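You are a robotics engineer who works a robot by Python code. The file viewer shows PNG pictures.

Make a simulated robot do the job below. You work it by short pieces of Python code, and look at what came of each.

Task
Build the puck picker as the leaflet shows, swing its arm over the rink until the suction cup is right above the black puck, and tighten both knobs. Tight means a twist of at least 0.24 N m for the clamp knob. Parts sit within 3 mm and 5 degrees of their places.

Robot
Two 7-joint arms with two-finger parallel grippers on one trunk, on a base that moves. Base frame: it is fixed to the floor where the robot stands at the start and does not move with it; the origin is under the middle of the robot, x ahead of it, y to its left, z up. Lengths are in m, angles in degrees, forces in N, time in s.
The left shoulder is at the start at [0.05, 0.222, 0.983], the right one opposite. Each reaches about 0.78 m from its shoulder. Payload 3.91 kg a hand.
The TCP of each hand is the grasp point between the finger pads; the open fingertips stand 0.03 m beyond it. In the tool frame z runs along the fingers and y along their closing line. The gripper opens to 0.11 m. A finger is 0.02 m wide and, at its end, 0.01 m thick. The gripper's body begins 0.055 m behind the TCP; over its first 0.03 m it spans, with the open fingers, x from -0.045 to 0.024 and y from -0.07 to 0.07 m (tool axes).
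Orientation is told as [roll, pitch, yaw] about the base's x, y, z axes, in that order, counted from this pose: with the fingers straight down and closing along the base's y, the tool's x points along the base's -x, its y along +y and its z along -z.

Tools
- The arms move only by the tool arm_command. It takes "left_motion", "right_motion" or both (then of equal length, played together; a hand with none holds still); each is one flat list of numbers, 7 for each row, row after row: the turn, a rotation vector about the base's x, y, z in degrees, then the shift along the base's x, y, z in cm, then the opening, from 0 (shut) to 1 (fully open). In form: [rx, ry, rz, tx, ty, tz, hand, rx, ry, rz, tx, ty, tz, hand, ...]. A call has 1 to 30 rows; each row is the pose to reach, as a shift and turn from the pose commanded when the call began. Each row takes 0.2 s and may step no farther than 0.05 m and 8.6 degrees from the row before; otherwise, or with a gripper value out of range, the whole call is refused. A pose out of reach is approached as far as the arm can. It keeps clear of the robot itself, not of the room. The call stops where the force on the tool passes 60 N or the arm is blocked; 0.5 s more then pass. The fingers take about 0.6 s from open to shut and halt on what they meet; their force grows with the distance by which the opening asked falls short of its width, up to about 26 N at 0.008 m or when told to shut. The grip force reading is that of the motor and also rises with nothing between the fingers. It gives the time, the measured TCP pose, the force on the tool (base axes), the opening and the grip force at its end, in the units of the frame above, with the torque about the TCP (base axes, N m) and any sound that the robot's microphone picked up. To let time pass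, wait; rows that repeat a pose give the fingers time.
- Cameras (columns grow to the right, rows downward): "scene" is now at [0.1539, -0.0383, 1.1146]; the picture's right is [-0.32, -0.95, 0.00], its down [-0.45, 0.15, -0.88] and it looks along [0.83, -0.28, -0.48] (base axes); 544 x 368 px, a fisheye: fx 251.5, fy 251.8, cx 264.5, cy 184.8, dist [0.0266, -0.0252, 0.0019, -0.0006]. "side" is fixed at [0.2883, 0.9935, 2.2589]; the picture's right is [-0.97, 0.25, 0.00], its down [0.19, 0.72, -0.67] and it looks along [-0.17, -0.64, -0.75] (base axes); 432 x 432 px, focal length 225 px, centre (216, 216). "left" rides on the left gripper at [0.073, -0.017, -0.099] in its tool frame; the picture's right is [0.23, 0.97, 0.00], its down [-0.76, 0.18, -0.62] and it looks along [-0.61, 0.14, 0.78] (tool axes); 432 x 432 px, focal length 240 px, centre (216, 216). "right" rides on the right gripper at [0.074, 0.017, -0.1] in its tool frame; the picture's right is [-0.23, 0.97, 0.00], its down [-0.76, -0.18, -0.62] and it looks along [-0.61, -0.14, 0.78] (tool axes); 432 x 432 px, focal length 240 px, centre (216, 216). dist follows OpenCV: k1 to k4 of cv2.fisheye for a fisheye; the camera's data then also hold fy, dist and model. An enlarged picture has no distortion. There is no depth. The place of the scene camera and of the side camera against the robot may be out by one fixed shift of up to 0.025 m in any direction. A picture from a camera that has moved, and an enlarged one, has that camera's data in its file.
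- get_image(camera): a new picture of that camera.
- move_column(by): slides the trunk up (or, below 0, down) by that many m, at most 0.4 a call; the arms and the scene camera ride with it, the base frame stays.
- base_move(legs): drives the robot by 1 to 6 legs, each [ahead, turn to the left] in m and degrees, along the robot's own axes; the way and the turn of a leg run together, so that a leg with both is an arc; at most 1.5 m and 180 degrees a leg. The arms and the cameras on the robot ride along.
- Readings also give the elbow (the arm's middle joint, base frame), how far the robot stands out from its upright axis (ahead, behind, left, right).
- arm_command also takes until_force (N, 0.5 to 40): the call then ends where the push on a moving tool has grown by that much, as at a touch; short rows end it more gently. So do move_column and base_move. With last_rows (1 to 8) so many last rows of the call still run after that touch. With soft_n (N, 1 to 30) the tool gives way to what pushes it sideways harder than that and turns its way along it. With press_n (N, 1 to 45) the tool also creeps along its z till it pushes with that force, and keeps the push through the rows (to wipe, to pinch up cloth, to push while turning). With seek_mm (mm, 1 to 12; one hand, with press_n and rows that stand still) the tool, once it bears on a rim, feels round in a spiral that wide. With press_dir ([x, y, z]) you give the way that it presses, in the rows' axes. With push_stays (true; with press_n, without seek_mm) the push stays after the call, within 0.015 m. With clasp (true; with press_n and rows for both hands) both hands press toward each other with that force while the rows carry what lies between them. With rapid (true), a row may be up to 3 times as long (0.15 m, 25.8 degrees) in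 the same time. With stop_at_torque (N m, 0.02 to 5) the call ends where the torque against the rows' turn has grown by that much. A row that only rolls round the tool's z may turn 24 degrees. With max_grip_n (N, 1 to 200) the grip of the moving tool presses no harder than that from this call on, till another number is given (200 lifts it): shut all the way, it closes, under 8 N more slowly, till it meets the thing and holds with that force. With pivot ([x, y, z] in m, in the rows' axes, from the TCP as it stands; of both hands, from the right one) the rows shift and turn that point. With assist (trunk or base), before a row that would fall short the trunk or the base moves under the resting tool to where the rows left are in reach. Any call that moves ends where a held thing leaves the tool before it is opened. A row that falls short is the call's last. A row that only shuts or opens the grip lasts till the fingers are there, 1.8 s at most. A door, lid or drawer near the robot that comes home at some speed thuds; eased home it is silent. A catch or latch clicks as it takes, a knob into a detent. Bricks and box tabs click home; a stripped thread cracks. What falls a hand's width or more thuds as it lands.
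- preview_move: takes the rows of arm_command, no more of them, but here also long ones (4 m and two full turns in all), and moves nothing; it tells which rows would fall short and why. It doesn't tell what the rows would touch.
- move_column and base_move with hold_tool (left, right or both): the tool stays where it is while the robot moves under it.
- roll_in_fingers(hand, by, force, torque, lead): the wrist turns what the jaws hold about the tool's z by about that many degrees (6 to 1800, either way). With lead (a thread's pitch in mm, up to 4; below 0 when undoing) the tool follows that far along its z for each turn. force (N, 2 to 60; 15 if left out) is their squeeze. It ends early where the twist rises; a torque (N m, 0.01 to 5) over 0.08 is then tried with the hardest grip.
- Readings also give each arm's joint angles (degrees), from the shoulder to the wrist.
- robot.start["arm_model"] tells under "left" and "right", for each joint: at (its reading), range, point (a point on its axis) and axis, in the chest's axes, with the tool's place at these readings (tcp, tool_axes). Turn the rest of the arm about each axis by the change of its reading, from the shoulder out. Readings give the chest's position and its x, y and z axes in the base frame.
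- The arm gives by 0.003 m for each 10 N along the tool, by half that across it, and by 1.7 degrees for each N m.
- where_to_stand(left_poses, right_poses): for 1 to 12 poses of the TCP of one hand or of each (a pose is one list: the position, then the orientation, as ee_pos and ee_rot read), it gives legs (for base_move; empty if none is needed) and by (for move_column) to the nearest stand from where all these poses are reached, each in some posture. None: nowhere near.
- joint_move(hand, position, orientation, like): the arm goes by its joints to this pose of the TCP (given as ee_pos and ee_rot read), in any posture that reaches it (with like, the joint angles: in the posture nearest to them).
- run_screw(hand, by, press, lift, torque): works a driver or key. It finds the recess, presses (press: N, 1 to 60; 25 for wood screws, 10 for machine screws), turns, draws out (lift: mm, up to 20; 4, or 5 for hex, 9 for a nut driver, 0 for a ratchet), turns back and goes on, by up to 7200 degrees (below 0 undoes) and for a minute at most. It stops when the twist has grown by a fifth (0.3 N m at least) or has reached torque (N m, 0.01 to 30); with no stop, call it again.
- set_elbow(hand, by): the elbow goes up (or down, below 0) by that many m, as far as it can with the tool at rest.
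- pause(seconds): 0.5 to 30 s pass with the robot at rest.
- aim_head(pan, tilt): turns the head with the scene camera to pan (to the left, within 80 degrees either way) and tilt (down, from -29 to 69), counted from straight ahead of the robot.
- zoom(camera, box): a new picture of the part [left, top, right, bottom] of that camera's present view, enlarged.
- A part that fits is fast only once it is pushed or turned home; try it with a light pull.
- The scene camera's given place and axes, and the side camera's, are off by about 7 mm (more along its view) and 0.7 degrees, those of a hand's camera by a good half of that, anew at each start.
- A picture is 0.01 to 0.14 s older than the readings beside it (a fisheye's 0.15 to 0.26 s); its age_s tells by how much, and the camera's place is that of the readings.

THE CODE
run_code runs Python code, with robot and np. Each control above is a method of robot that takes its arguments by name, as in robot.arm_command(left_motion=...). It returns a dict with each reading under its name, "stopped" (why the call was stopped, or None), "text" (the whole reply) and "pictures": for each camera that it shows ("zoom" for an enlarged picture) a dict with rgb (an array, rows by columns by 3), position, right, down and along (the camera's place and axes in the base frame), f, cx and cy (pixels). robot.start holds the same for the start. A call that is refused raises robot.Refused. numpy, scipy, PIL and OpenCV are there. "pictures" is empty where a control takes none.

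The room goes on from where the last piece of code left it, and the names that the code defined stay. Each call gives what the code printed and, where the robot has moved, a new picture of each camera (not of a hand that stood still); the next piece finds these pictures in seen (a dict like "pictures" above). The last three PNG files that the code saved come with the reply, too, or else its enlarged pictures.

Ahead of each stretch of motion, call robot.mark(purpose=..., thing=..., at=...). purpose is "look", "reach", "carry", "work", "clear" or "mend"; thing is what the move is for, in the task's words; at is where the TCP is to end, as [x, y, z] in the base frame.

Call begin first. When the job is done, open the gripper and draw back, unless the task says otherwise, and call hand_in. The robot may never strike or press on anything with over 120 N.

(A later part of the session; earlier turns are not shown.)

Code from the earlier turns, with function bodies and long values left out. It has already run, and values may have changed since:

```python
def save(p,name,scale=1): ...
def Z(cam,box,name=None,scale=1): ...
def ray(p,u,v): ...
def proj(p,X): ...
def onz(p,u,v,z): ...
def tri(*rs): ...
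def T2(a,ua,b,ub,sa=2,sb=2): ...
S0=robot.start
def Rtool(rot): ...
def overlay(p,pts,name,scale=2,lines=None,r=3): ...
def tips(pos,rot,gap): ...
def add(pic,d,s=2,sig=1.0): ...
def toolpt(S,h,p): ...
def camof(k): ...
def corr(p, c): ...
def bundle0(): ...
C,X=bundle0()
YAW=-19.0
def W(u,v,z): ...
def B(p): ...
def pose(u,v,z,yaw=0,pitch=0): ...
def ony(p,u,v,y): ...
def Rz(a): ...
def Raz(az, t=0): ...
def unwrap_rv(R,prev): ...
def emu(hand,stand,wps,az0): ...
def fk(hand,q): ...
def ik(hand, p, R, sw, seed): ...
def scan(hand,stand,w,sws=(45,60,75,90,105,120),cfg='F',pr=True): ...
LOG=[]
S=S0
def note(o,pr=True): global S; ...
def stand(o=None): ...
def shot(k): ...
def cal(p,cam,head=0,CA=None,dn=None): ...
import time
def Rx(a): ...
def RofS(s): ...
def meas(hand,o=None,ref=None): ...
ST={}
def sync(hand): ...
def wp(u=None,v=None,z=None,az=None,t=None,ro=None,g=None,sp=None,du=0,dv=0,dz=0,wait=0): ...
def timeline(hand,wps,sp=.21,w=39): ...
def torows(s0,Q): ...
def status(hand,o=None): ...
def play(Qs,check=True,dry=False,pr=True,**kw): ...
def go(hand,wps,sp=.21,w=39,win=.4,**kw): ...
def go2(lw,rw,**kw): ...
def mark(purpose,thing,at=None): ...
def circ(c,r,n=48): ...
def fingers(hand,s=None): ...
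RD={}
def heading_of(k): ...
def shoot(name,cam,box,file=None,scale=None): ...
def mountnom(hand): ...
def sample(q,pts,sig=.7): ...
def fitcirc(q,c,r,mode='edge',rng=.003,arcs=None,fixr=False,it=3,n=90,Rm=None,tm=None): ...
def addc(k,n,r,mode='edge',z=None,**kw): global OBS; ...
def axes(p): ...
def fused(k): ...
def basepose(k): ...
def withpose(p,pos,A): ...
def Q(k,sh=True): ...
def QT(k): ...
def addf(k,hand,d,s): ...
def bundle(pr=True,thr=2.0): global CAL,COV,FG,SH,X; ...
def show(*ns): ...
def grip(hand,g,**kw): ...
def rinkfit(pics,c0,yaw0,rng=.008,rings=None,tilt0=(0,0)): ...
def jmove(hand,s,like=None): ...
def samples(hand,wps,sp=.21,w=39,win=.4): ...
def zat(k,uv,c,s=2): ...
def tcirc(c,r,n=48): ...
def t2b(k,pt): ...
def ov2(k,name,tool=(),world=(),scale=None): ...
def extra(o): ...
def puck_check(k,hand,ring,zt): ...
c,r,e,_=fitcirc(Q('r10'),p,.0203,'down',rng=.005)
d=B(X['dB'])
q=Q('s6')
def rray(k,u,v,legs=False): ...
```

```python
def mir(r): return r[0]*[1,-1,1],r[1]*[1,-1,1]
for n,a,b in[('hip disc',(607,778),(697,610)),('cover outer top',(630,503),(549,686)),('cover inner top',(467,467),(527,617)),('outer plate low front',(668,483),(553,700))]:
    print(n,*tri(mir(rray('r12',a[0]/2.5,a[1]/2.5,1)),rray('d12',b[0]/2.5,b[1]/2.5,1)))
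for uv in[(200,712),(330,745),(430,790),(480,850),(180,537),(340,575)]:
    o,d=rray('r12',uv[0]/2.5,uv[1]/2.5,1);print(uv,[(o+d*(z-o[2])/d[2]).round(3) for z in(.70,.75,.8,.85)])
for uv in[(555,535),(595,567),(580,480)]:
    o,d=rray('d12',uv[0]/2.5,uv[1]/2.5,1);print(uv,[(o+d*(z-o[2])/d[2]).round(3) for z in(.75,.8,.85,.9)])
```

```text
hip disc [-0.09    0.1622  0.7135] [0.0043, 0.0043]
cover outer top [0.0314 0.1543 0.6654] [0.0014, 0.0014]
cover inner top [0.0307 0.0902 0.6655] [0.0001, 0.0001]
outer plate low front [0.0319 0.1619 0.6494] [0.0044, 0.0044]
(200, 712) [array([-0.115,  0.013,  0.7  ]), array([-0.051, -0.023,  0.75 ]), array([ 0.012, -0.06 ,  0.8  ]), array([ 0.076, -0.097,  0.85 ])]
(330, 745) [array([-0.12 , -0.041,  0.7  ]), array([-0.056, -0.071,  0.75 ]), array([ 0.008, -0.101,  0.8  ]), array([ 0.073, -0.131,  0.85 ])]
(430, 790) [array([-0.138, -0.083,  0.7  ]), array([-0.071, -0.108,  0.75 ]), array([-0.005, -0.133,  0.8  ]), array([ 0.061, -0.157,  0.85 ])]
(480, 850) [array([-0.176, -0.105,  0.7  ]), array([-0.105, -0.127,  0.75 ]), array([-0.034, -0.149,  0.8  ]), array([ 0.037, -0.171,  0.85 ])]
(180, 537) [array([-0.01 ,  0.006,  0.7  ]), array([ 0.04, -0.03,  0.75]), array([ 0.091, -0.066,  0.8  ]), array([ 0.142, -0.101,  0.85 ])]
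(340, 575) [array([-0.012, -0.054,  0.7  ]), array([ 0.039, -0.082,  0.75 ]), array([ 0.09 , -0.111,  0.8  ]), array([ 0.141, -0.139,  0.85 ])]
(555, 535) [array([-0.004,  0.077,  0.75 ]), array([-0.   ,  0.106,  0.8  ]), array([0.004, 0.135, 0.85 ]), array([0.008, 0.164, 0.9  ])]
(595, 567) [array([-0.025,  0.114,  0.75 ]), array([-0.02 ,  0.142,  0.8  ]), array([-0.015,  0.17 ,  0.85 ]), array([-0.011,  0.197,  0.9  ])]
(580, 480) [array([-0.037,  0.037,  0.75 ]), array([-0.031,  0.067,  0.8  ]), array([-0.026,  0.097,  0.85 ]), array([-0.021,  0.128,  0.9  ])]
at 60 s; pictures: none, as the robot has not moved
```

```python
mark('reach','black puck',(1.002,.0685,.833))
h0=heading_of('s12')
o=note(robot.base_move(legs=[[0.10,0],[0.06,-22],[0,-30]]));extra(o)
mark('look','base plate and parts')
o=note(robot.aim_head(pan=19,tilt=47));extra(o)
def cstand(o=None):
    o=o or S;a=o['chest axes'][0];c=B(o['chest position']);return (c[0],c[1],np.degrees(np.arctan2(a[1],a[0]))-YAW,c[2]-.983)
print(cstand(),stand())
for h in ST:
    ST[h][3]-=52;sync(h);status(h)
```

```text
>> stopped in leg 2: the robot was blocked (trunk on something outside, right, 0.80 m up); the commanded pose is now the measured one ['the trunk leant on something, up to 20 N', 'stops so far: 1']
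  >>  ['stops so far: 1']
(np.float64(0.34706505188648296), np.float64(0.15831875997187733), np.float64(26.00206574617721), np.float64(0.1069000000000001)) [ 0.347   0.1571 25.9     1.0899]
left t 64.7 at [0.7053 0.4666 1.0001] [30.5  0.3  0.1] err [0. 0. 0.] gap 0.0598 gripF 0.0 F [ 0.8 -0.2 -0.1] M [ 0.03 -0.01 -0.02] 
   q [126.0, 26.8, -120.7, 93.4, -58.6, 77.4, 58.8] elbow [0.448 0.588 1.241] chest z 1.0899
right t 64.7 at [0.783  0.0303 1.0098] [56.3  0.3  0.1] err [0. 0. 0.] gap 0.0518 gripF 0.0 F [-0.6 -0.1 -0.5] M [0.01 0.   0.  ] 
   q [79.1, 72.3, -53.7, 122.5, -78.3, 113.2, 21.3] elbow [ 0.705 -0.222  1.08 ] chest z 1.0899
at 65 s; pictures: scene, right, left, side
```

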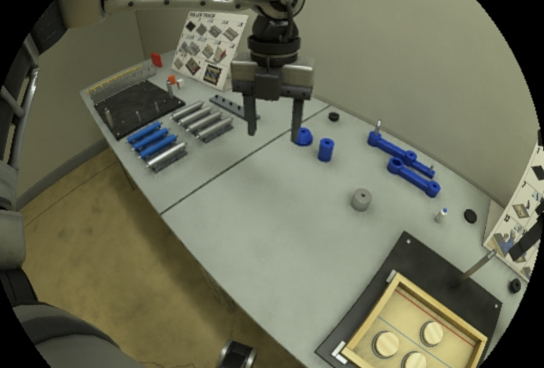

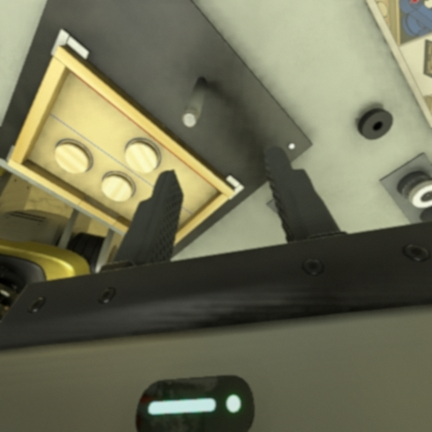

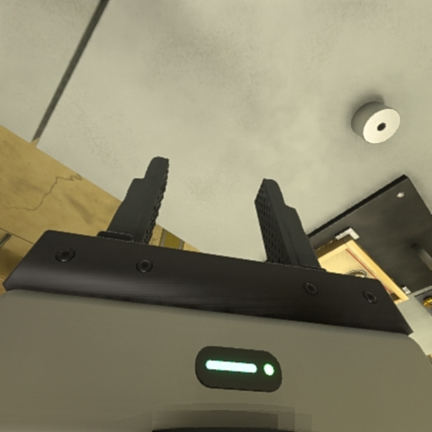

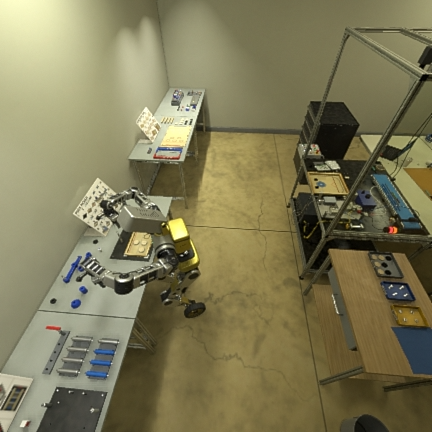

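```python
print(LOG[-2]['text'])
shoot('d13','side',[125,205,225,315],'a.png');shoot('r13','right',[0,130,200,330],'b.png');shoot('r13b','right',[0,20,320,240],'c.png')
```

```text
time_s: 63.2
left_ee_pos: [0.8186, 0.2124, 1.0009]
left_ee_rot: [-0.1, 0.3, -168.6]
left_force: [0.2, -0.1, 0.3]
left_moment: [-0.02, -0.02, 0.04]
left_finger_gap: 0.0598
left_finger_force: 0.3
left_joint angles: [126.1, 26.8, -120.7, 93.5, -58.6, 77.4, 58.9]
left_elbow: [0.6163, 0.4099, 1.2401]
right_ee_pos: [0.7498, -0.2267, 1.0096]
right_ee_rot: [-0.1, 0.4, -142.8]
right_force: [0.0, 0.1, -0.7]
right_moment: [0.03, 0.03, -0.01]
right_finger_gap: 0.0518
right_finger_force: 0.0
right_joint angles: [79.1, 72.3, -53.8, 122.5, -78.3, 113.1, 21.3]
right_elbow: [0.5945, -0.4399, 1.0795]
the trunk leant on something, up to 20 N
trunk travel left (down, up): [-0.332, 0.151]
robot x, y, heading: [0.3794, 0.0356, 6.9]
stands out: [0.555, 0.293, 0.413, 0.57]
chest position: [0.3795, 0.0367, 1.0899]
chest axes: [[0.9926, 0.1211, 0.0004], [-0.1211, 0.9926, 0.0], [-0.0004, -0.0001, 1.0]]
head pan, tilt: [-21.6, 46.4]
stops so far: 1
stopped in leg 2: the robot was blocked (trunk on something outside, right, 0.80 m up); the commanded pose is now the measured one
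at 65 s; pictures: a.png, b.png, c.png
```

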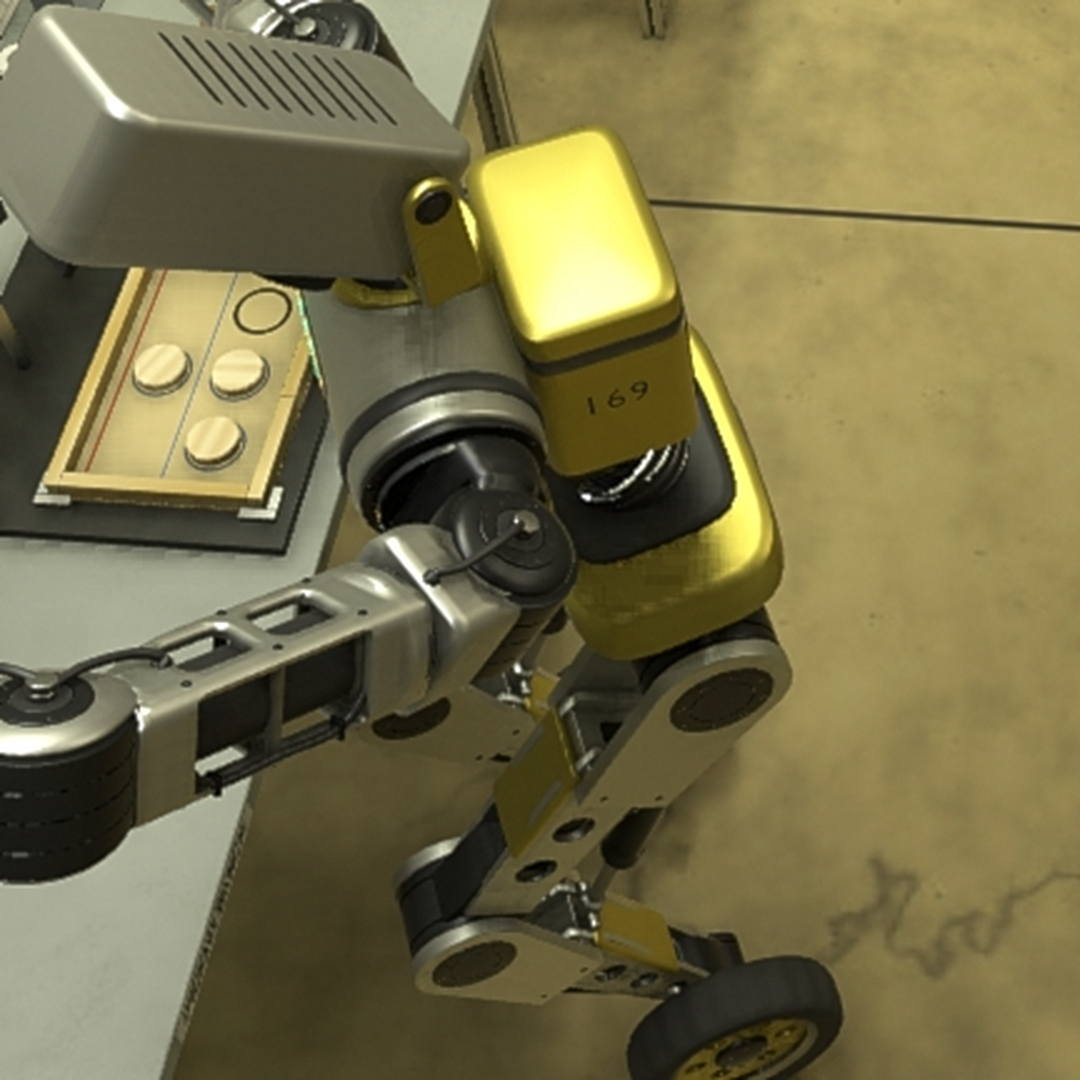

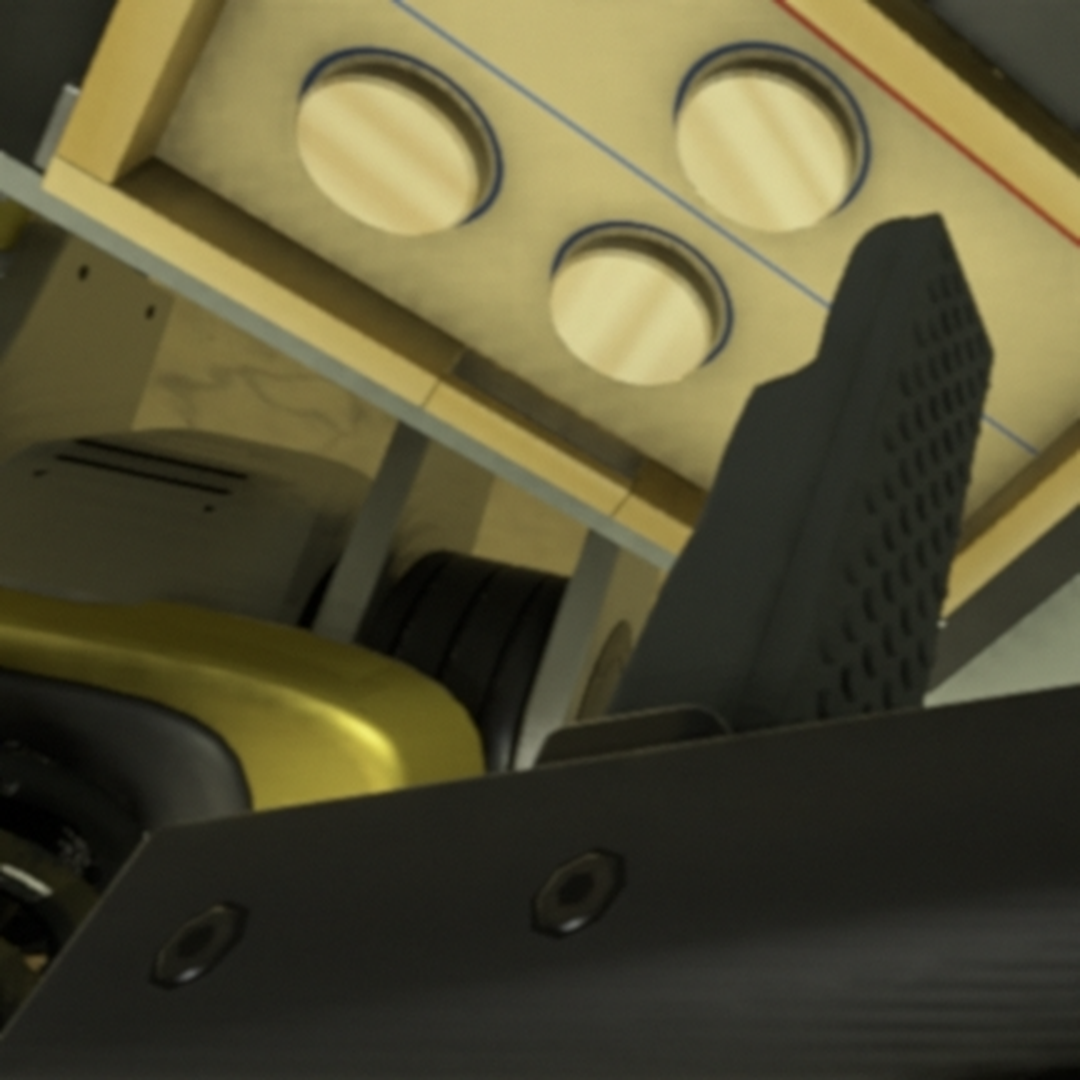

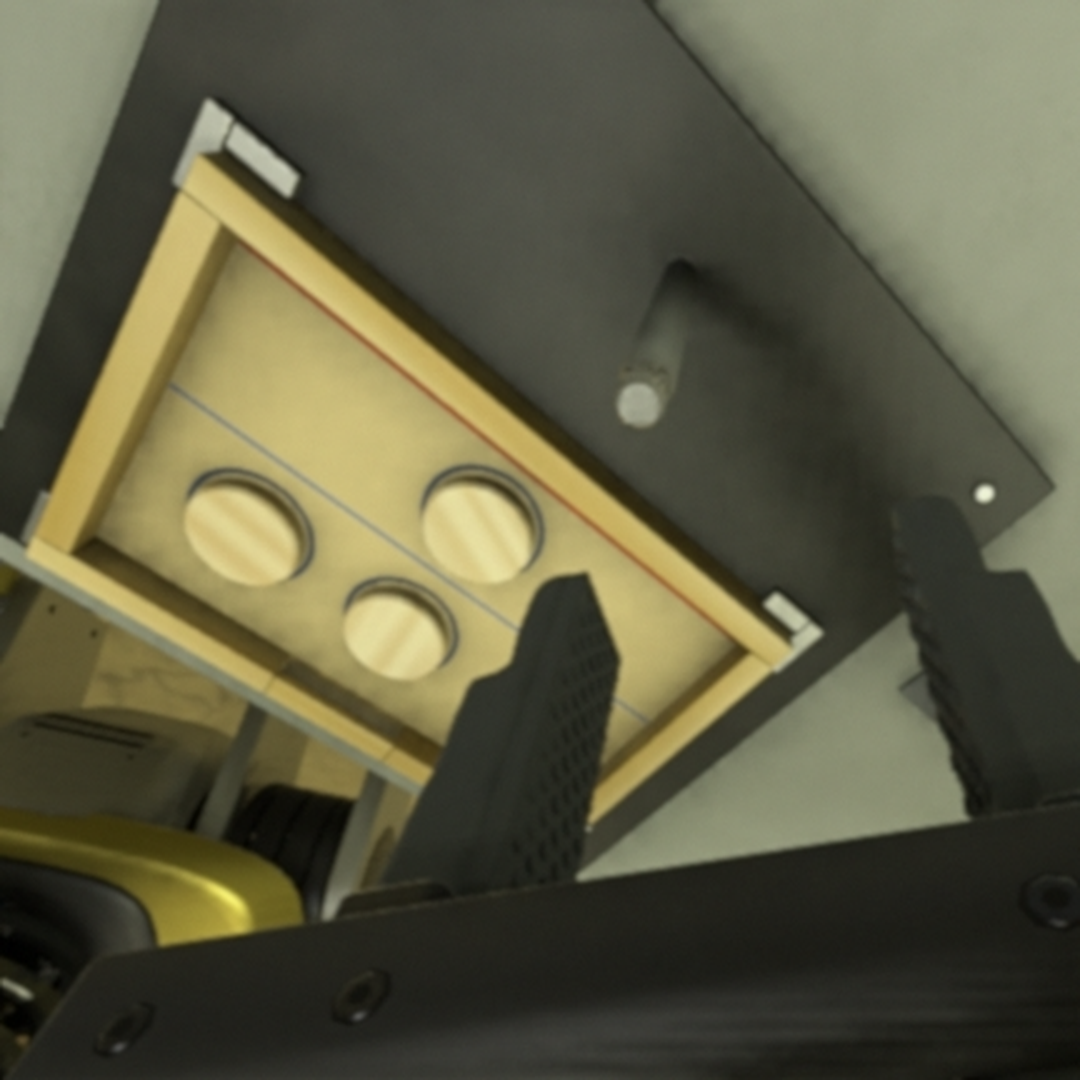

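```python
def wts(l=None,r=None):
    kw={}
    if l: kw['left_poses']=l
    if r: kw['right_poses']=r
    o=robot.where_to_stand(**kw)
    if o['legs'] is None: return None
    u,v,h,dz=cstand()
    for a,t in o['legs']:
        hm=np.radians(h+t/2);u+=a*np.cos(hm);v+=a*np.sin(hm);h+=t
    return (round(float(u),3),round(float(v),3),round(float(h),0),round(float(dz+o['by']+.983),3))
t=time.time()
for v in(.55,.3,.07):
    for u in(.9,.95,1.0,1.03,1.06,1.09,1.12):
        print(u,v,wts([pose(u,v,.835)]),end=' | ')
    print()
print(time.time()-t)
```

```text
0.9 0.55 (0.414, 0.191, -4.0, 0.89) | 0.95 0.55 (0.382, 0.259, -34.0, 0.89) | 1.0 0.55 (0.382, 0.259, -34.0, 0.89) | 1.03 0.55 (0.382, 0.259, -34.0, 0.89) | 1.06 0.55 (0.382, 0.259, -34.0, 0.89) | 1.09 0.55 None | 1.12 0.55 None | 
0.9 0.3 (0.414, 0.191, -4.0, 0.89) | 0.95 0.3 (0.347, 0.158, -34.0, 0.89) | 1.0 0.3 (0.347, 0.158, -64.0, 0.89) | 1.03 0.3 (0.382, 0.259, -64.0, 0.89) | 1.06 0.3 (0.382, 0.259, -64.0, 0.89) | 1.09 0.3 (0.382, 0.259, -64.0, 0.89) | 1.12 0.3 (0.382, 0.259, -64.0, 0.89) | 
0.9 0.07 (0.413, 0.024, -4.0, 0.89) | 0.95 0.07 (0.345, -0.009, -34.0, 0.89) | 1.0 0.07 (0.347, 0.158, -64.0, 0.89) | 1.03 0.07 (0.345, -0.009, -64.0, 0.89) | 1.06 0.07 (0.345, -0.009, -64.0, 0.89) | 1.09 0.07 (0.347, 0.158, -64.0, 0.89) | 1.12 0.07 None | 
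9.766270637512207
at 65 s; pictures: scene, side
```

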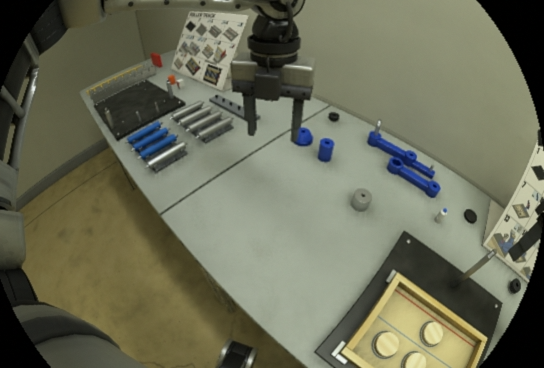

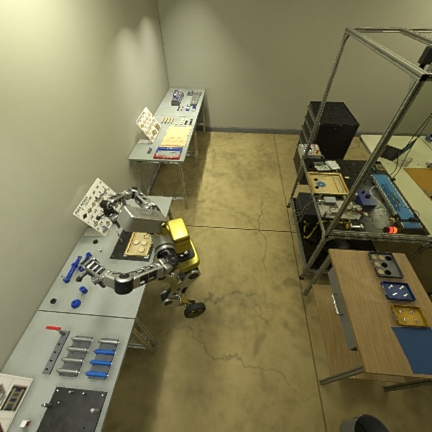

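```python
for z in(.95,1.05,1.15,1.25):
    for v in(.55,.3):
        print('z',z,'v',v,end=': ')
        for u in(.86,.9,.95,1.0,1.04,1.08,1.12):
            print(u,wts([pose(u,v,z)]),end=' | ')
        print()
```

```text
z 0.95 v 0.55: 0.86 (0.347, 0.158, -4.0, 1.09) | 0.9 (0.314, 0.226, -34.0, 1.09) | 0.95 (0.314, 0.226, -34.0, 1.09) | 1.0 (0.382, 0.259, -34.0, 0.89) | 1.04 (0.382, 0.259, -64.0, 0.89) | 1.08 None | 1.12 None | 
z 0.95 v 0.3: 0.86 (0.347, 0.158, -4.0, 1.09) | 0.9 (0.347, 0.158, -4.0, 1.09) | 0.95 (0.314, 0.226, -34.0, 1.09) | 1.0 (0.382, 0.259, -64.0, 0.89) | 1.04 (0.382, 0.259, -64.0, 0.89) | 1.08 (0.382, 0.259, -64.0, 0.89) | 1.12 None | 
z 1.05 v 0.55: 0.86 (0.347, 0.158, -4.0, 1.19) | 0.9 (0.314, 0.226, -34.0, 1.09) | 0.95 (0.314, 0.226, -34.0, 1.09) | 1.0 (0.281, 0.293, -64.0, 1.19) | 1.04 None | 1.08 None | 1.12 None | 
z 1.05 v 0.3: 0.86 (0.347, 0.158, -4.0, 1.19) | 0.9 (0.314, 0.226, -34.0, 1.09) | 0.95 (0.28, 0.125, -64.0, 1.19) | 1.0 (0.281, 0.293, -64.0, 1.19) | 1.04 (0.281, 0.293, -64.0, 1.19) | 1.08 None | 1.12 None | 
z 1.15 v 0.55: 0.86 (0.347, 0.158, -4.0, 1.19) | 0.9 (0.281, 0.293, -34.0, 1.19) | 0.95 (0.281, 0.293, -34.0, 1.19) | 1.0 None | 1.04 None | 1.08 None | 1.12 None | 
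z 1.15 v 0.3: 0.86 (0.347, 0.158, -4.0, 1.19) | 0.9 (0.28, 0.125, -34.0, 1.19) | 0.95 (0.281, 0.293, -64.0, 1.19) | 1.0 (0.281, 0.293, -64.0, 1.19) | 1.04 None | 1.08 None | 1.12 None | 
z 1.25 v 0.55: 0.86 (0.281, 0.293, -34.0, 1.19) | 0.9 (0.281, 0.293, -34.0, 1.19) | 0.95 (0.281, 0.293, -64.0, 1.19) | 1.0 None | 1.04 None | 1.08 None | 1.12 None | 
z 1.25 v 0.3: 0.86 (0.28, 0.125, -34.0, 1.19) | 0.9 (0.281, 0.293, -64.0, 1.19) | 0.95 (0.281, 0.293, -64.0, 1.19) | 1.0 None | 1.04 None | 1.08 None | 1.12 None |
at 65 s; pictures: scene, side
```

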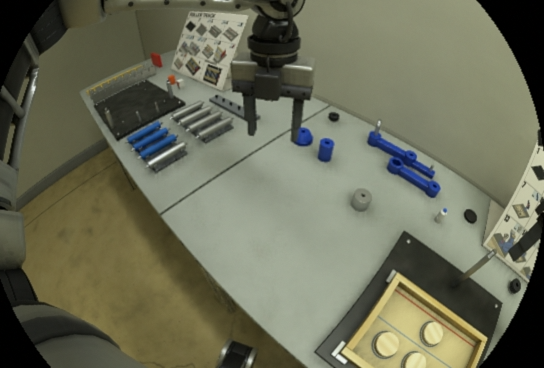

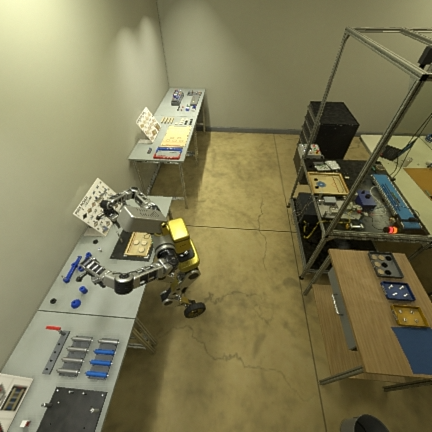

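```python
Ls=(.385,.177,-25,-.063)
for w in [(1.002,.0685,.833,88),(.605,-.003,.848,0),(.605,-.003,.9,0),(.898,.468,.865,0),(.784,.06,1.02,-30),(.784,.06,.89,-30),(1.057,.32,.835,-90),(.76,.03,.99,56),(.82,.115,.99,0),(.70,-.03,1.02,-20)]: scan('left',Ls,w,(70,95,120,145))
for w in [(.743,-.15,.84,40),(.742,-.33,.84,40),(.784,.06,.985,30),(.784,.06,.92,30),(.72,-.035,1.01,30),(.70,-.2,.95,30)]: scan('right',Ls,w,(70,95,120,145))
scan('right',(.347,.158,26,-.063),(.783,.03,1.01,56),(95,120,145));
```

```text
left [1.002, 0.0685, 0.833, 88, 0] robot xyz [ 0.605  0.162 -0.087]
   70 [  94.   11.  -69.   37. -106.  106.  138.] margin 9.0 J 6 elbow [0.81 0.27 0.95]
   95 [102.  12. -94.  37. -82.  98. 138.] margin 17.0 J 6 elbow [0.8  0.27 0.98]
   120 [ 109.   10. -119.   37.  -58.   91.  135.] margin 24.0 J 6 elbow [0.79 0.27 1.01]
   145 [109.   0.  36. -22. 146.  91. 125.] margin -24.0 J 4 elbow [0.78 0.25 1.03]
left [0.605, -0.003, 0.848, 0, 0] robot xyz [ 0.275 -0.07  -0.072]
   70 [ 86.  -5. -64. 105. -87. 116. 135.] margin -1.0 J 6 elbow [0.77 0.19 0.91]
   95 [105.   1. -79. 105. -73.  97. 131.] margin 18.0 J 6 elbow [0.78 0.22 1.  ]
   120 [124.   2. -96. 105. -57.  78. 123.] margin 25.0 J 2 elbow [0.74 0.24 1.09]
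   145 [ 143.   -2. -111.  105.  -38.   63.  109.] margin 21.0 J 2 elbow [0.68 0.25 1.15]
left [0.605, -0.003, 0.9, 0, 0] robot xyz [ 0.275 -0.07  -0.02 ]
   70 [ 92.  -7. -58. 100. -81. 120. 135.] margin -5.0 J 6 elbow [0.77 0.19 0.94]
   95 [109.   1. -74. 100. -67. 102. 130.] margin 13.0 J 6 elbow [0.77 0.22 1.02]
   120 [128.   3. -91. 100. -52.  85. 120.] margin 26.0 J 2 elbow [0.74 0.25 1.1 ]
   145 [ 147.   -0. -108.  100.  -33.   72.  105.] margin 23.0 J 2 elbow [0.67 0.27 1.17]
left [0.898, 0.468, 0.865, 0, 0] robot xyz [ 0.342  0.481 -0.055]
   70 [ 71.  86. -44.  99. -87. 117.  38.] margin -2.0 J 6 elbow [0.68 0.61 0.92]
   95 [  8. 106.   3.  99. -72.  98.  34.] margin 17.0 J 6 elbow [0.65 0.61 1.01]
   120 [  5. 125. -11.  99. -56.  81.  26.] margin 22.0 J 2 elbow [0.63 0.58 1.09]
   145 [177.  37. 158.  99. -36.  67.  12.] margin -11.0 J 3 elbow [0.63 0.51 1.15]
left [0.784, 0.06, 1.02, -30, 0] robot xyz [0.411 0.063 0.1  ]
   70 [108.  12. -57.  75. -79. 130.  67.] margin -15.0 J 6 elbow [0.79 0.28 1.02]
   95 [123.  17. -80.  75. -62. 115.  61.] margin -0.0 J 6 elbow [0.77 0.32 1.08]
   120 [ 138.   16. -105.   75.  -46.  103.   52.] margin 12.0 J 6 elbow [0.73 0.33 1.13]
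   145 [ 152.   10. -128.   75.  -28.   93.   40.] margin 18.0 J 1 elbow [0.68 0.33 1.18]
left [0.784, 0.06, 0.89, -30, 0] robot xyz [ 0.411  0.063 -0.03 ]
   70 [ 92.  19. -61.  95. -85. 119.  72.] margin -4.0 J 6 elbow [0.82 0.31 0.94]
   95 [110.  24. -85.  95. -70. 101.  68.] margin 14.0 J 6 elbow [0.81 0.34 1.02]
   120 [ 130.   22. -111.   95.  -54.   84.   59.] margin 31.0 J 6 elbow [0.76 0.35 1.1 ]
   145 [ 146.   12. -133.   95.  -34.   71.   46.] margin 14.0 J 3 elbow [0.7  0.33 1.16]
left [1.057, 0.32, 0.835, -90, 0] robot xyz [ 0.549  0.414 -0.085]
   70 [  92.   45.  -69.   52. -103.  109.  -60.] margin 6.0 J 6 elbow [0.81 0.44 0.94]
   95 [ 108.   46. -102.   52.  -81.   98.  -60.] margin 17.0 J 6 elbow [0.8  0.45 0.98]
   120 [ 120.   41. -134.   52.  -58.   87.  -63.] margin 13.0 J 3 elbow [0.79 0.43 1.03]
   145 [ 128.   32. -161.   52.  -35.   79.  -71.] margin -14.0 J 3 elbow [0.78 0.4  1.06]
left [0.76, 0.03, 0.99, 56, 0] robot xyz [0.402 0.025 0.07 ]
   70 [104.   8. -56.  78. -81. 127. 159.] margin -12.0 J 6 elbow [0.79 0.26 1.  ]
   95 [119.  13. -79.  78. -64. 112. 154.] margin 3.0 J 6 elbow [0.78 0.29 1.07]
   120 [ 135.   13. -102.   78.  -47.   98.  144.] margin 17.0 J 6 elbow [0.74 0.31 1.12]
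   145 [ 149.    7. -125.   78.  -29.   89.  132.] margin 21.0 J 1 elbow [0.68 0.31 1.17]
left [0.82, 0.115, 0.99, 0, 0] robot xyz [0.42  0.128 0.07 ]
   70 [105.  24. -59.  84. -77. 127.  93.] margin -12.0 J 6 elbow [0.81 0.34 1.  ]
   95 [123.  29. -86.  84. -62. 111.  86.] margin 4.0 J 6 elbow [0.78 0.38 1.07]
   120 [ 141.   26. -114.   84.  -46.   98.   76.] margin 17.0 J 6 elbow [0.74 0.39 1.13]
   145 [ 155.   17. -138.   84.  -28.   87.   62.] margin 9.0 J 3 elbow [0.68 0.37 1.18]
left [0.7, -0.03, 1.02, -20, 0] robot xyz [ 0.373 -0.054  0.1  ]
   70 [109.  -8. -52.  65. -85. 129.  87.] margin -14.0 J 6 elbow [0.75 0.19 1.03]
   95 [121.  -2. -73.  65. -66. 116.  83.] margin -1.0 J 6 elbow [0.74 0.22 1.08]
   120 [134.  -1. -94.  65. -48. 104.  75.] margin 11.0 J 6 elbow [0.71 0.25 1.13]
   145 [ 147.   -4. -114.   65.  -28.   96.   64.] margin 19.0 J 6 elbow [0.66 0.25 1.16]
right [0.743, -0.15, 0.84, 40, 0] robot xyz [ 0.463 -0.145 -0.08 ]
   70 [ 86.  31. -64.  92. -92. 115.  -5.] margin 0.0 J 6 elbow [ 0.52 -0.28  0.91]
   95 [107.  35. -93.  92. -76.  96.  -7.] margin 19.0 J 6 elbow [ 0.49 -0.29  0.99]
   120 [ 127.   30. -121.   92.  -58.   79.  -14.] margin 26.0 J 3 elbow [ 0.48 -0.26  1.07]
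   145 [ 141.   18. -145.   92.  -37.   66.  -27.] margin 2.0 J 3 elbow [ 0.48 -0.2   1.13]
right [0.742, -0.33, 0.84, 40, 0] robot xyz [ 0.538 -0.309 -0.08 ]
   70 [ 90.  41. -66.  68. -99. 112. -40.] margin 3.0 J 6 elbow [ 0.47 -0.31  0.93]
   95 [ 108.   43. -100.   68.  -79.   97.  -40.] margin 18.0 J 6 elbow [ 0.46 -0.31  0.99]
   120 [ 124.   37. -131.   68.  -58.   84.  -45.] margin 16.0 J 3 elbow [ 0.46 -0.29  1.05]
   145 [ 134.   26. -157.   68.  -36.   74.  -55.] margin -10.0 J 3 elbow [ 0.47 -0.25  1.09]
right [0.784, 0.06, 0.985, 30, 0] robot xyz [0.411 0.063 0.065]
   70 [106.  -9. -56.  61. -91. 125.  19.] margin -10.0 J 6 elbow [ 0.61 -0.11  1.01]
   95 [117.  -4. -77.  61. -70. 112.  17.] margin 3.0 J 6 elbow [ 0.59 -0.12  1.06]
   120 [130.  -3. -98.  61. -51. 101.  10.] margin 14.0 J 6 elbow [ 0.56 -0.11  1.11]
   145 [ 141.   -7. -118.   61.  -30.   93.    0.] margin 16.0 J 2 elbow [ 0.53 -0.08  1.14]
right [0.784, 0.06, 0.92, 30, 0] robot xyz [0.411 0.063 0.   ]
   70 [ 97.  -5. -60.  72. -92. 120.  23.] margin -5.0 J 6 elbow [ 0.62 -0.13  0.97]
   95 [111.  -0. -80.  72. -72. 105.  21.] margin 10.0 J 6 elbow [ 0.6  -0.14  1.03]
   120 [ 125.   -0. -101.   72.  -53.   92.   14.] margin 23.0 J 2 elbow [ 0.57 -0.13  1.09]
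   145 [ 139.   -5. -121.   72.  -32.   82.    3.] margin 18.0 J 2 elbow [ 0.54 -0.09  1.13]
right [0.72, -0.035, 1.01, 30, 0] robot xyz [ 0.393 -0.051  0.09 ]
   70 [107.  11. -56.  80. -77. 129.  23.] margin -14.0 J 6 elbow [ 0.57 -0.2   1.02]
   95 [122.  17. -79.  80. -61. 114.  17.] margin 1.0 J 6 elbow [ 0.53 -0.21  1.08]
   120 [ 138.   17. -103.   80.  -45.  101.    7.] margin 14.0 J 6 elbow [ 0.49 -0.19  1.13]
   145 [ 153.   10. -126.   80.  -28.   91.   -6.] margin 17.0 J 1 elbow [ 0.45 -0.14  1.18]
right [0.7, -0.2, 0.95, 30, 0] robot xyz [ 0.445 -0.209  0.03 ]
   70 [101.  38. -63.  87. -81. 124.  -1.] margin -9.0 J 6 elbow [ 0.48 -0.3   0.98]
   95 [123.  41. -95.  87. -66. 107.  -6.] margin 8.0 J 6 elbow [ 0.44 -0.29  1.05]
   120 [ 143.   35. -126.   87.  -49.   92.  -16.] margin 21.0 J 3 elbow [ 0.42 -0.26  1.11]
   145 [ 155.   22. -151.   87.  -30.   81.  -29.] margin -4.0 J 3 elbow [ 0.41 -0.19  1.17]
right [0.783, 0.03, 1.01, 56, 0] robot xyz [ 0.336 -0.306  0.09 ]
   95 [ 157.   57. -121.  100.  -52.  113.   10.] margin 2.0 J 6 elbow [ 0.66 -0.2   1.08]
   120 [ 178.   43. -153.  100.  -40.   99.   -4.] margin -8.0 J 1 elbow [ 0.6  -0.19  1.14]
   145 [-176.   25. -173.  100.  -25.   88.  -20.] margin -110.0 J 1 elbow [ 0.54 -0.13  1.19]
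at 65 s; pictures: none, as the robot has not moved
```

```python
for k in('s_leaf','d_leaf'):RD[k]=S0
for n,a,b in [('TL',(28,134),(149,505)),('TR',(471,129),(435,88)),('BL',(29,446),(530,764))]:
    x,e=tri(ray(Q('s_leaf'),*a),ray(Q('d_leaf'),b[0]/2,b[1]/2)); print(n,B(x),e)
print(B(onz(Q('r1_plate'),234/2,750/2,.809)),B(onz(Q('l1_plate'),113/2,618/2,.809)))
ST['left'][3]=30.5;ST['right'][3]=56.3
def tcp_for(pt,az,t,zt,xt=0):
    # TCP position that puts the tool point (xt,0,zt) at pt
    return np.array(pt,float)-Raz(az,t)@[xt,0,zt]
p=B(X['pK']);g=tcp_for([p[0],p[1],.8018],90,-6,.0314);print(g)
scan('right',cstand(),(*g,90,-6),(70,95))
mark('reach','black puck',g)
go('right',[wp(.87,.06,1.0,70,-3,0,.058),wp(g[0]-.01,g[1]+.012,.92,90,-6),wp(g[0],g[1]+.002,.875,sp=.1)])
shoot('r14','right',[130,30,330,230],'a.png');shoot('d14','side',[70,205,130,265],'b.png')
c,r,e,_=fitcirc(Q('r14'),p,.0203,'up',rng=.005);print(c,r,e,p)
```

```text
TL [1.0905 0.011  1.0643] [0.0003, 0.0003]
TR [ 1.0883 -0.4089  1.064 ] [0.0, 0.0]
BL [0.9404 0.0115 0.8057] [0.0007, 0.0007]
[0.937  0.0123 0.809 ] [0.9371 0.0155 0.809 ]
[1.0019 0.0718 0.833 ]
right [np.float64(1.0019432249314921), np.float64(0.07176546457402723), np.float64(0.8330279875145638), 90, -6] robot xyz [ 0.551 -0.365 -0.257]
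   70 [  69.   40.  -62.   59. -116.   97.  -50.] margin 18.0 J 6 elbow [ 0.77 -0.08  1.01]
   95 [ 85.  43. -94.  59. -94.  85. -47.] margin 30.0 J 6 elbow [ 0.78 -0.09  1.07]
  >>  ['stops so far: 1']
right t 67.1 at [1.0014 0.0733 0.8738] [90.2 -6.   0.2] err [-0.6 -0.5 -1.2] gap 0.0576 gripF 0.0 F [-0.2 -0.3  0. ] M [-0.01  0.01 -0.03] 
   q [85.2, 43.5, -85.8, 60.8, -97.7, 93.3, -47.0] elbow [ 0.776 -0.092  1.069] chest z 1.0865
[1.004  0.0704 0.8087] 0.02144630735330517 0.2963620147375511 [1.0019 0.0685 0.8087]
at 67 s; pictures: scene, right, side, a.png, b.png
```

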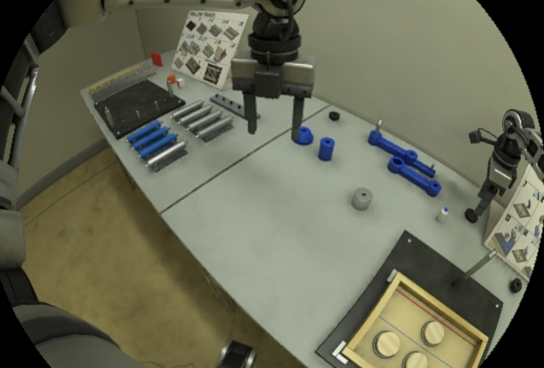

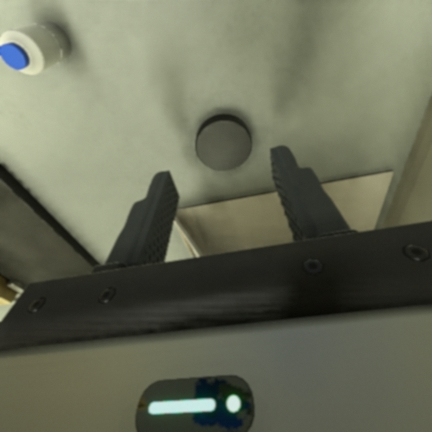

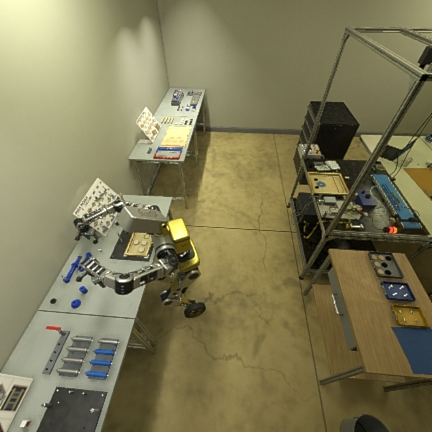

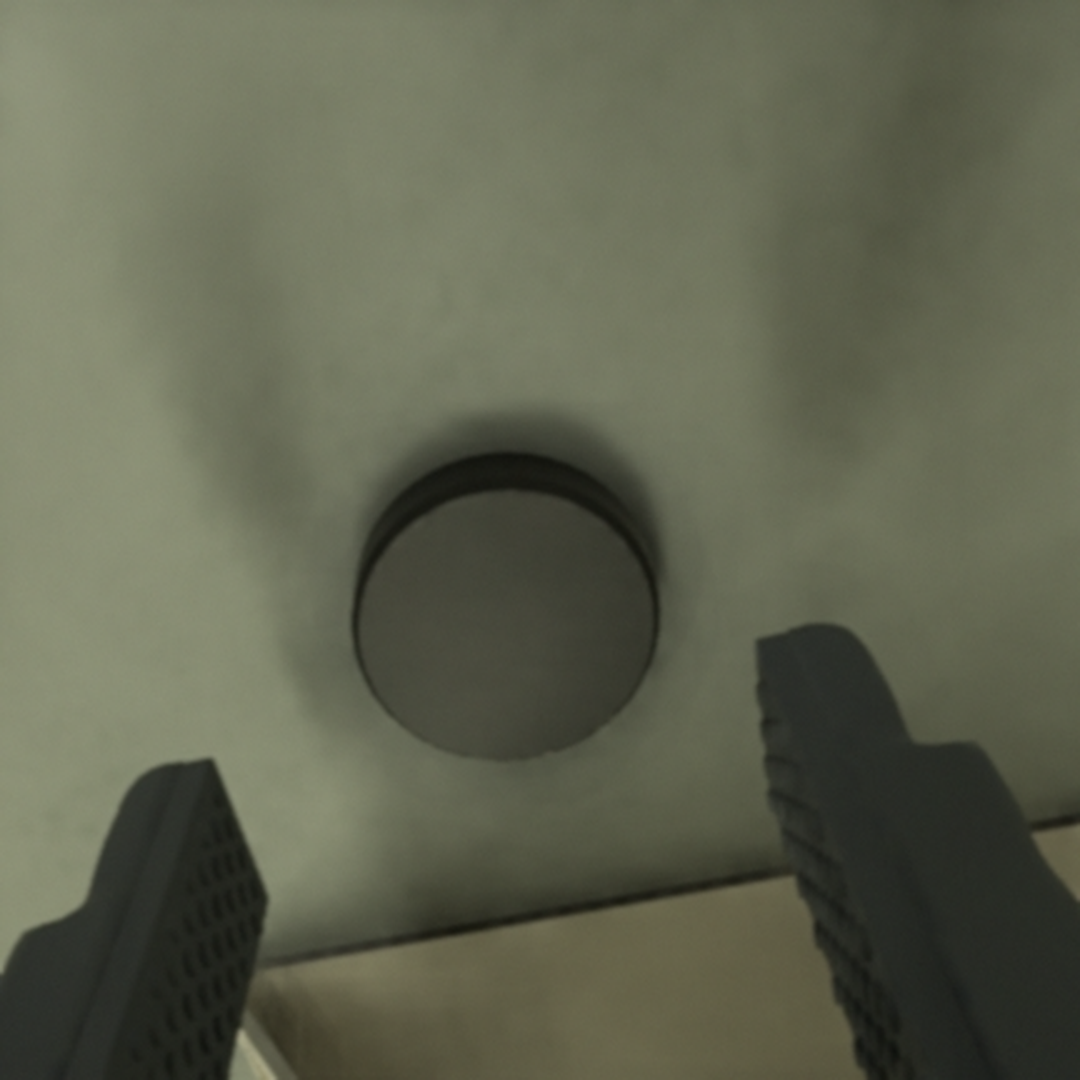

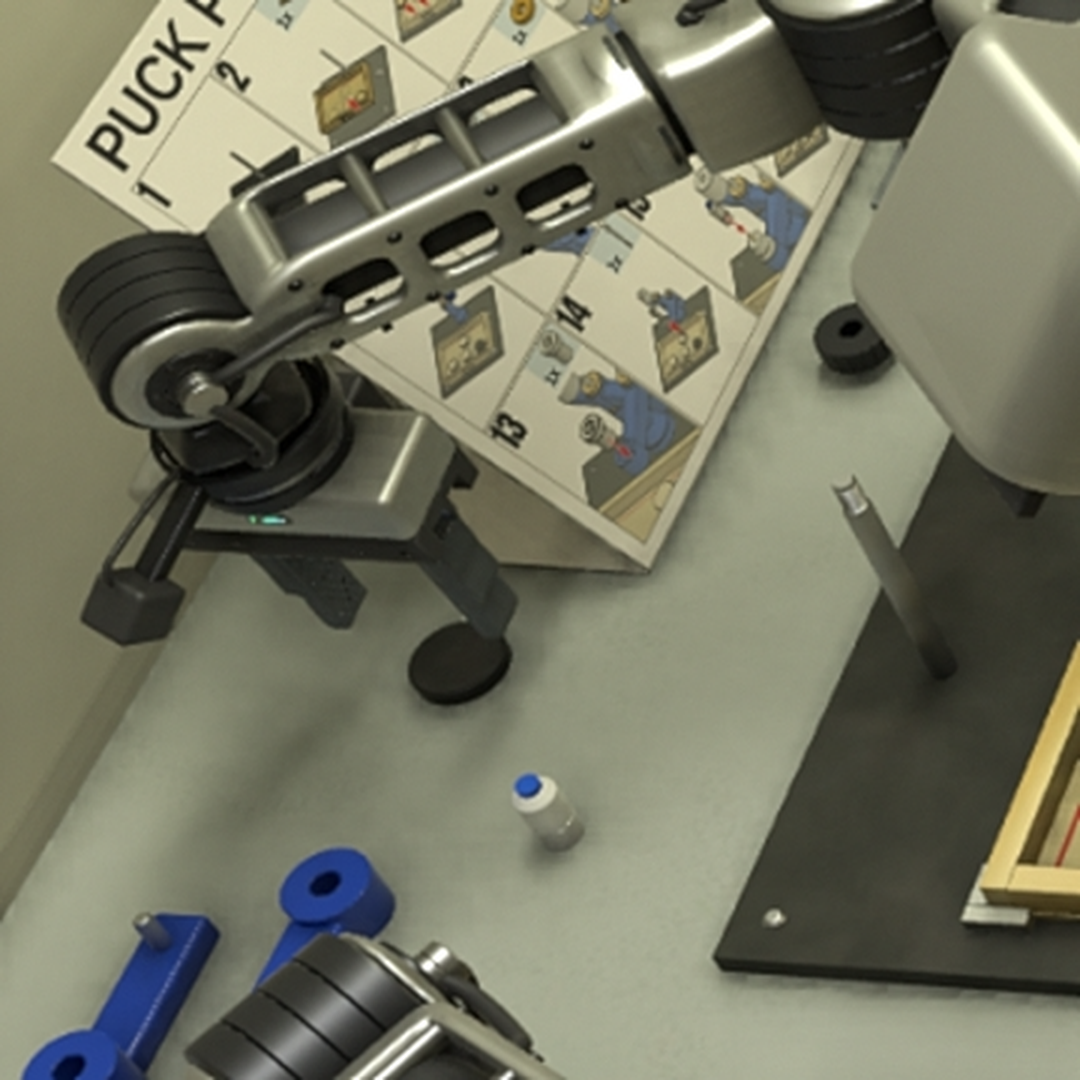

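```python
def extra(o):
    known=('time_s','left_','right_','trunk travel','robot x','stands out','chest ','head pan','left joints allow','right joints allow','stopped in','stops so far')
    t=[l for l in o['text'].split('\n') if not l.startswith(known)]
    if t or o['stopped']: print('  >>',(o['stopped'] or '')[:200],t)
c,r,e,_=fitcirc(Q('r14'),[1.004,.069,.8087],.019,'down',rng=.002);print(c,r,e)
assert np.linalg.norm(c[:2]-p[:2])<.004
g=tcp_for([c[0],c[1],.802],90,-6,.0314)
go('right',[wp(*g,sp=.09)])
grip('right',0)
d=B(X['dK'])
mark('carry','black puck',(d[0],d[1],.849))
go('right',[wp(dz=.05,dv=.005,sp=.16),wp(.90,.085,1.0),wp(.80,.075,1.02)])
```

```text
[1.0035 0.0685 0.8087] 0.019147806906743645 0.043965218278391865
right t 68.4 at [1.0028 0.0718 0.8328] [90.2 -6.   0.2] err [-0.7 -0.  -0.4] gap 0.0576 gripF 0.0 F [ 0.2  0.7 -0.8] M [-0.01 -0.    0.  ] 
   q [81.0, 42.5, -86.5, 58.9, -98.7, 88.6, -47.6] elbow [ 0.779 -0.086  1.051] chest z 1.0865
right t 69.0 at [1.0029 0.0715 0.8328] [90.  -6.   0.2] err [-0.6 -0.3 -0.4] gap 0.0396 gripF 25.6 F [-1.  -0.   0.9] M [0.03 0.01 0.03] 
   q [81.0, 42.6, -86.5, 58.9, -98.7, 88.5, -47.5] elbow [ 0.779 -0.086  1.051] chest z 1.0864
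right t 71.5 at [0.7992 0.0734 1.0186] [90.  -6.   0.2] err [-0.8 -1.6 -1.4] gap 0.0396 gripF 25.7 F [-0.1  0.3  0.3] M [ 0.03 -0.03  0.05] 
   q [105.1, 61.4, -84.2, 114.3, -76.1, 110.2, -9.2] elbow [ 0.738 -0.179  1.129] chest z 1.0888
at 71 s; pictures: scene, right, side
```

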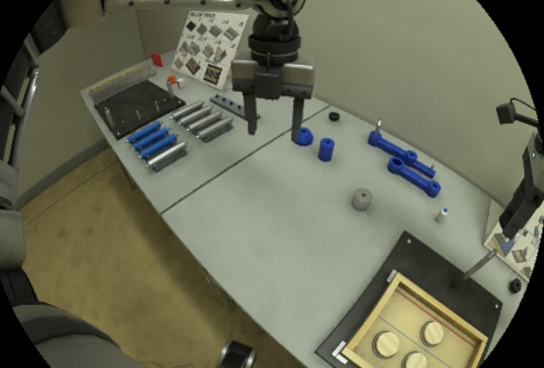

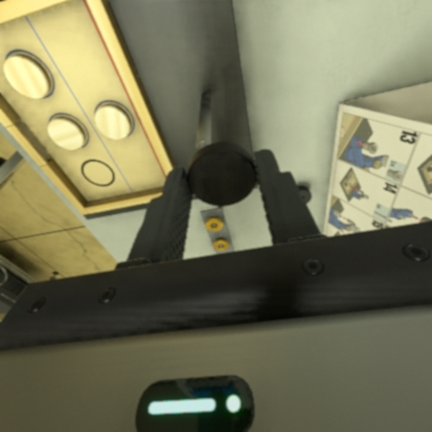

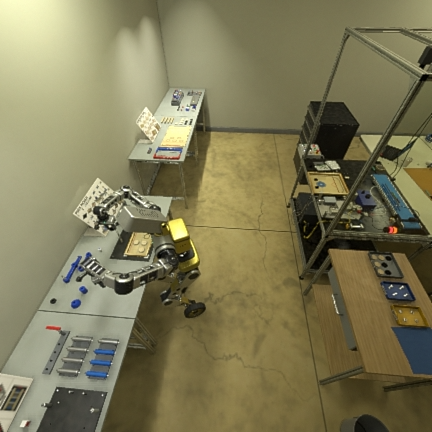

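```python
o=note(robot.base_move(legs=[[0,-45.5]]));extra(o)
print(np.round(cstand(),4),stand())
assert not o['stopped']
for h in ST:
    ST[h][3]-=45.5;sync(h);status(h)
shoot('s15','scene',[160,120,420,368],'a.png');shoot('s15L','scene',[40,90,260,260],'b.png')
```

```text
[  0.3463   0.1584 -19.3001   0.1058] [  0.348    0.1597 -19.4      1.0888]
left t 74.2 at [0.8166 0.1218 0.9998] [-14.7   0.3   0.1] err [0. 0. 0.] gap 0.0598 gripF 0.1 F [-0.2 -1.5  0.1] M [-0.01 -0.03  0.01] 
   q [126.0, 27.0, -120.4, 93.6, -58.7, 77.7, 59.0] elbow [0.721 0.391 1.242] chest z 1.0888
right t 74.2 at [ 0.6047 -0.223   1.0183] [44.5 -6.1 -0. ] err [0. 0. 0.] gap 0.0396 gripF 25.7 F [ 0.5 -0.6  0.1] M [-0.02  0.02 -0.01] 
   q [104.9, 61.3, -84.2, 114.4, -76.2, 110.1, -8.8] elbow [ 0.382 -0.359  1.133] chest z 1.0888
at 74 s; pictures: scene, right, left, side, a.png, b.png
```

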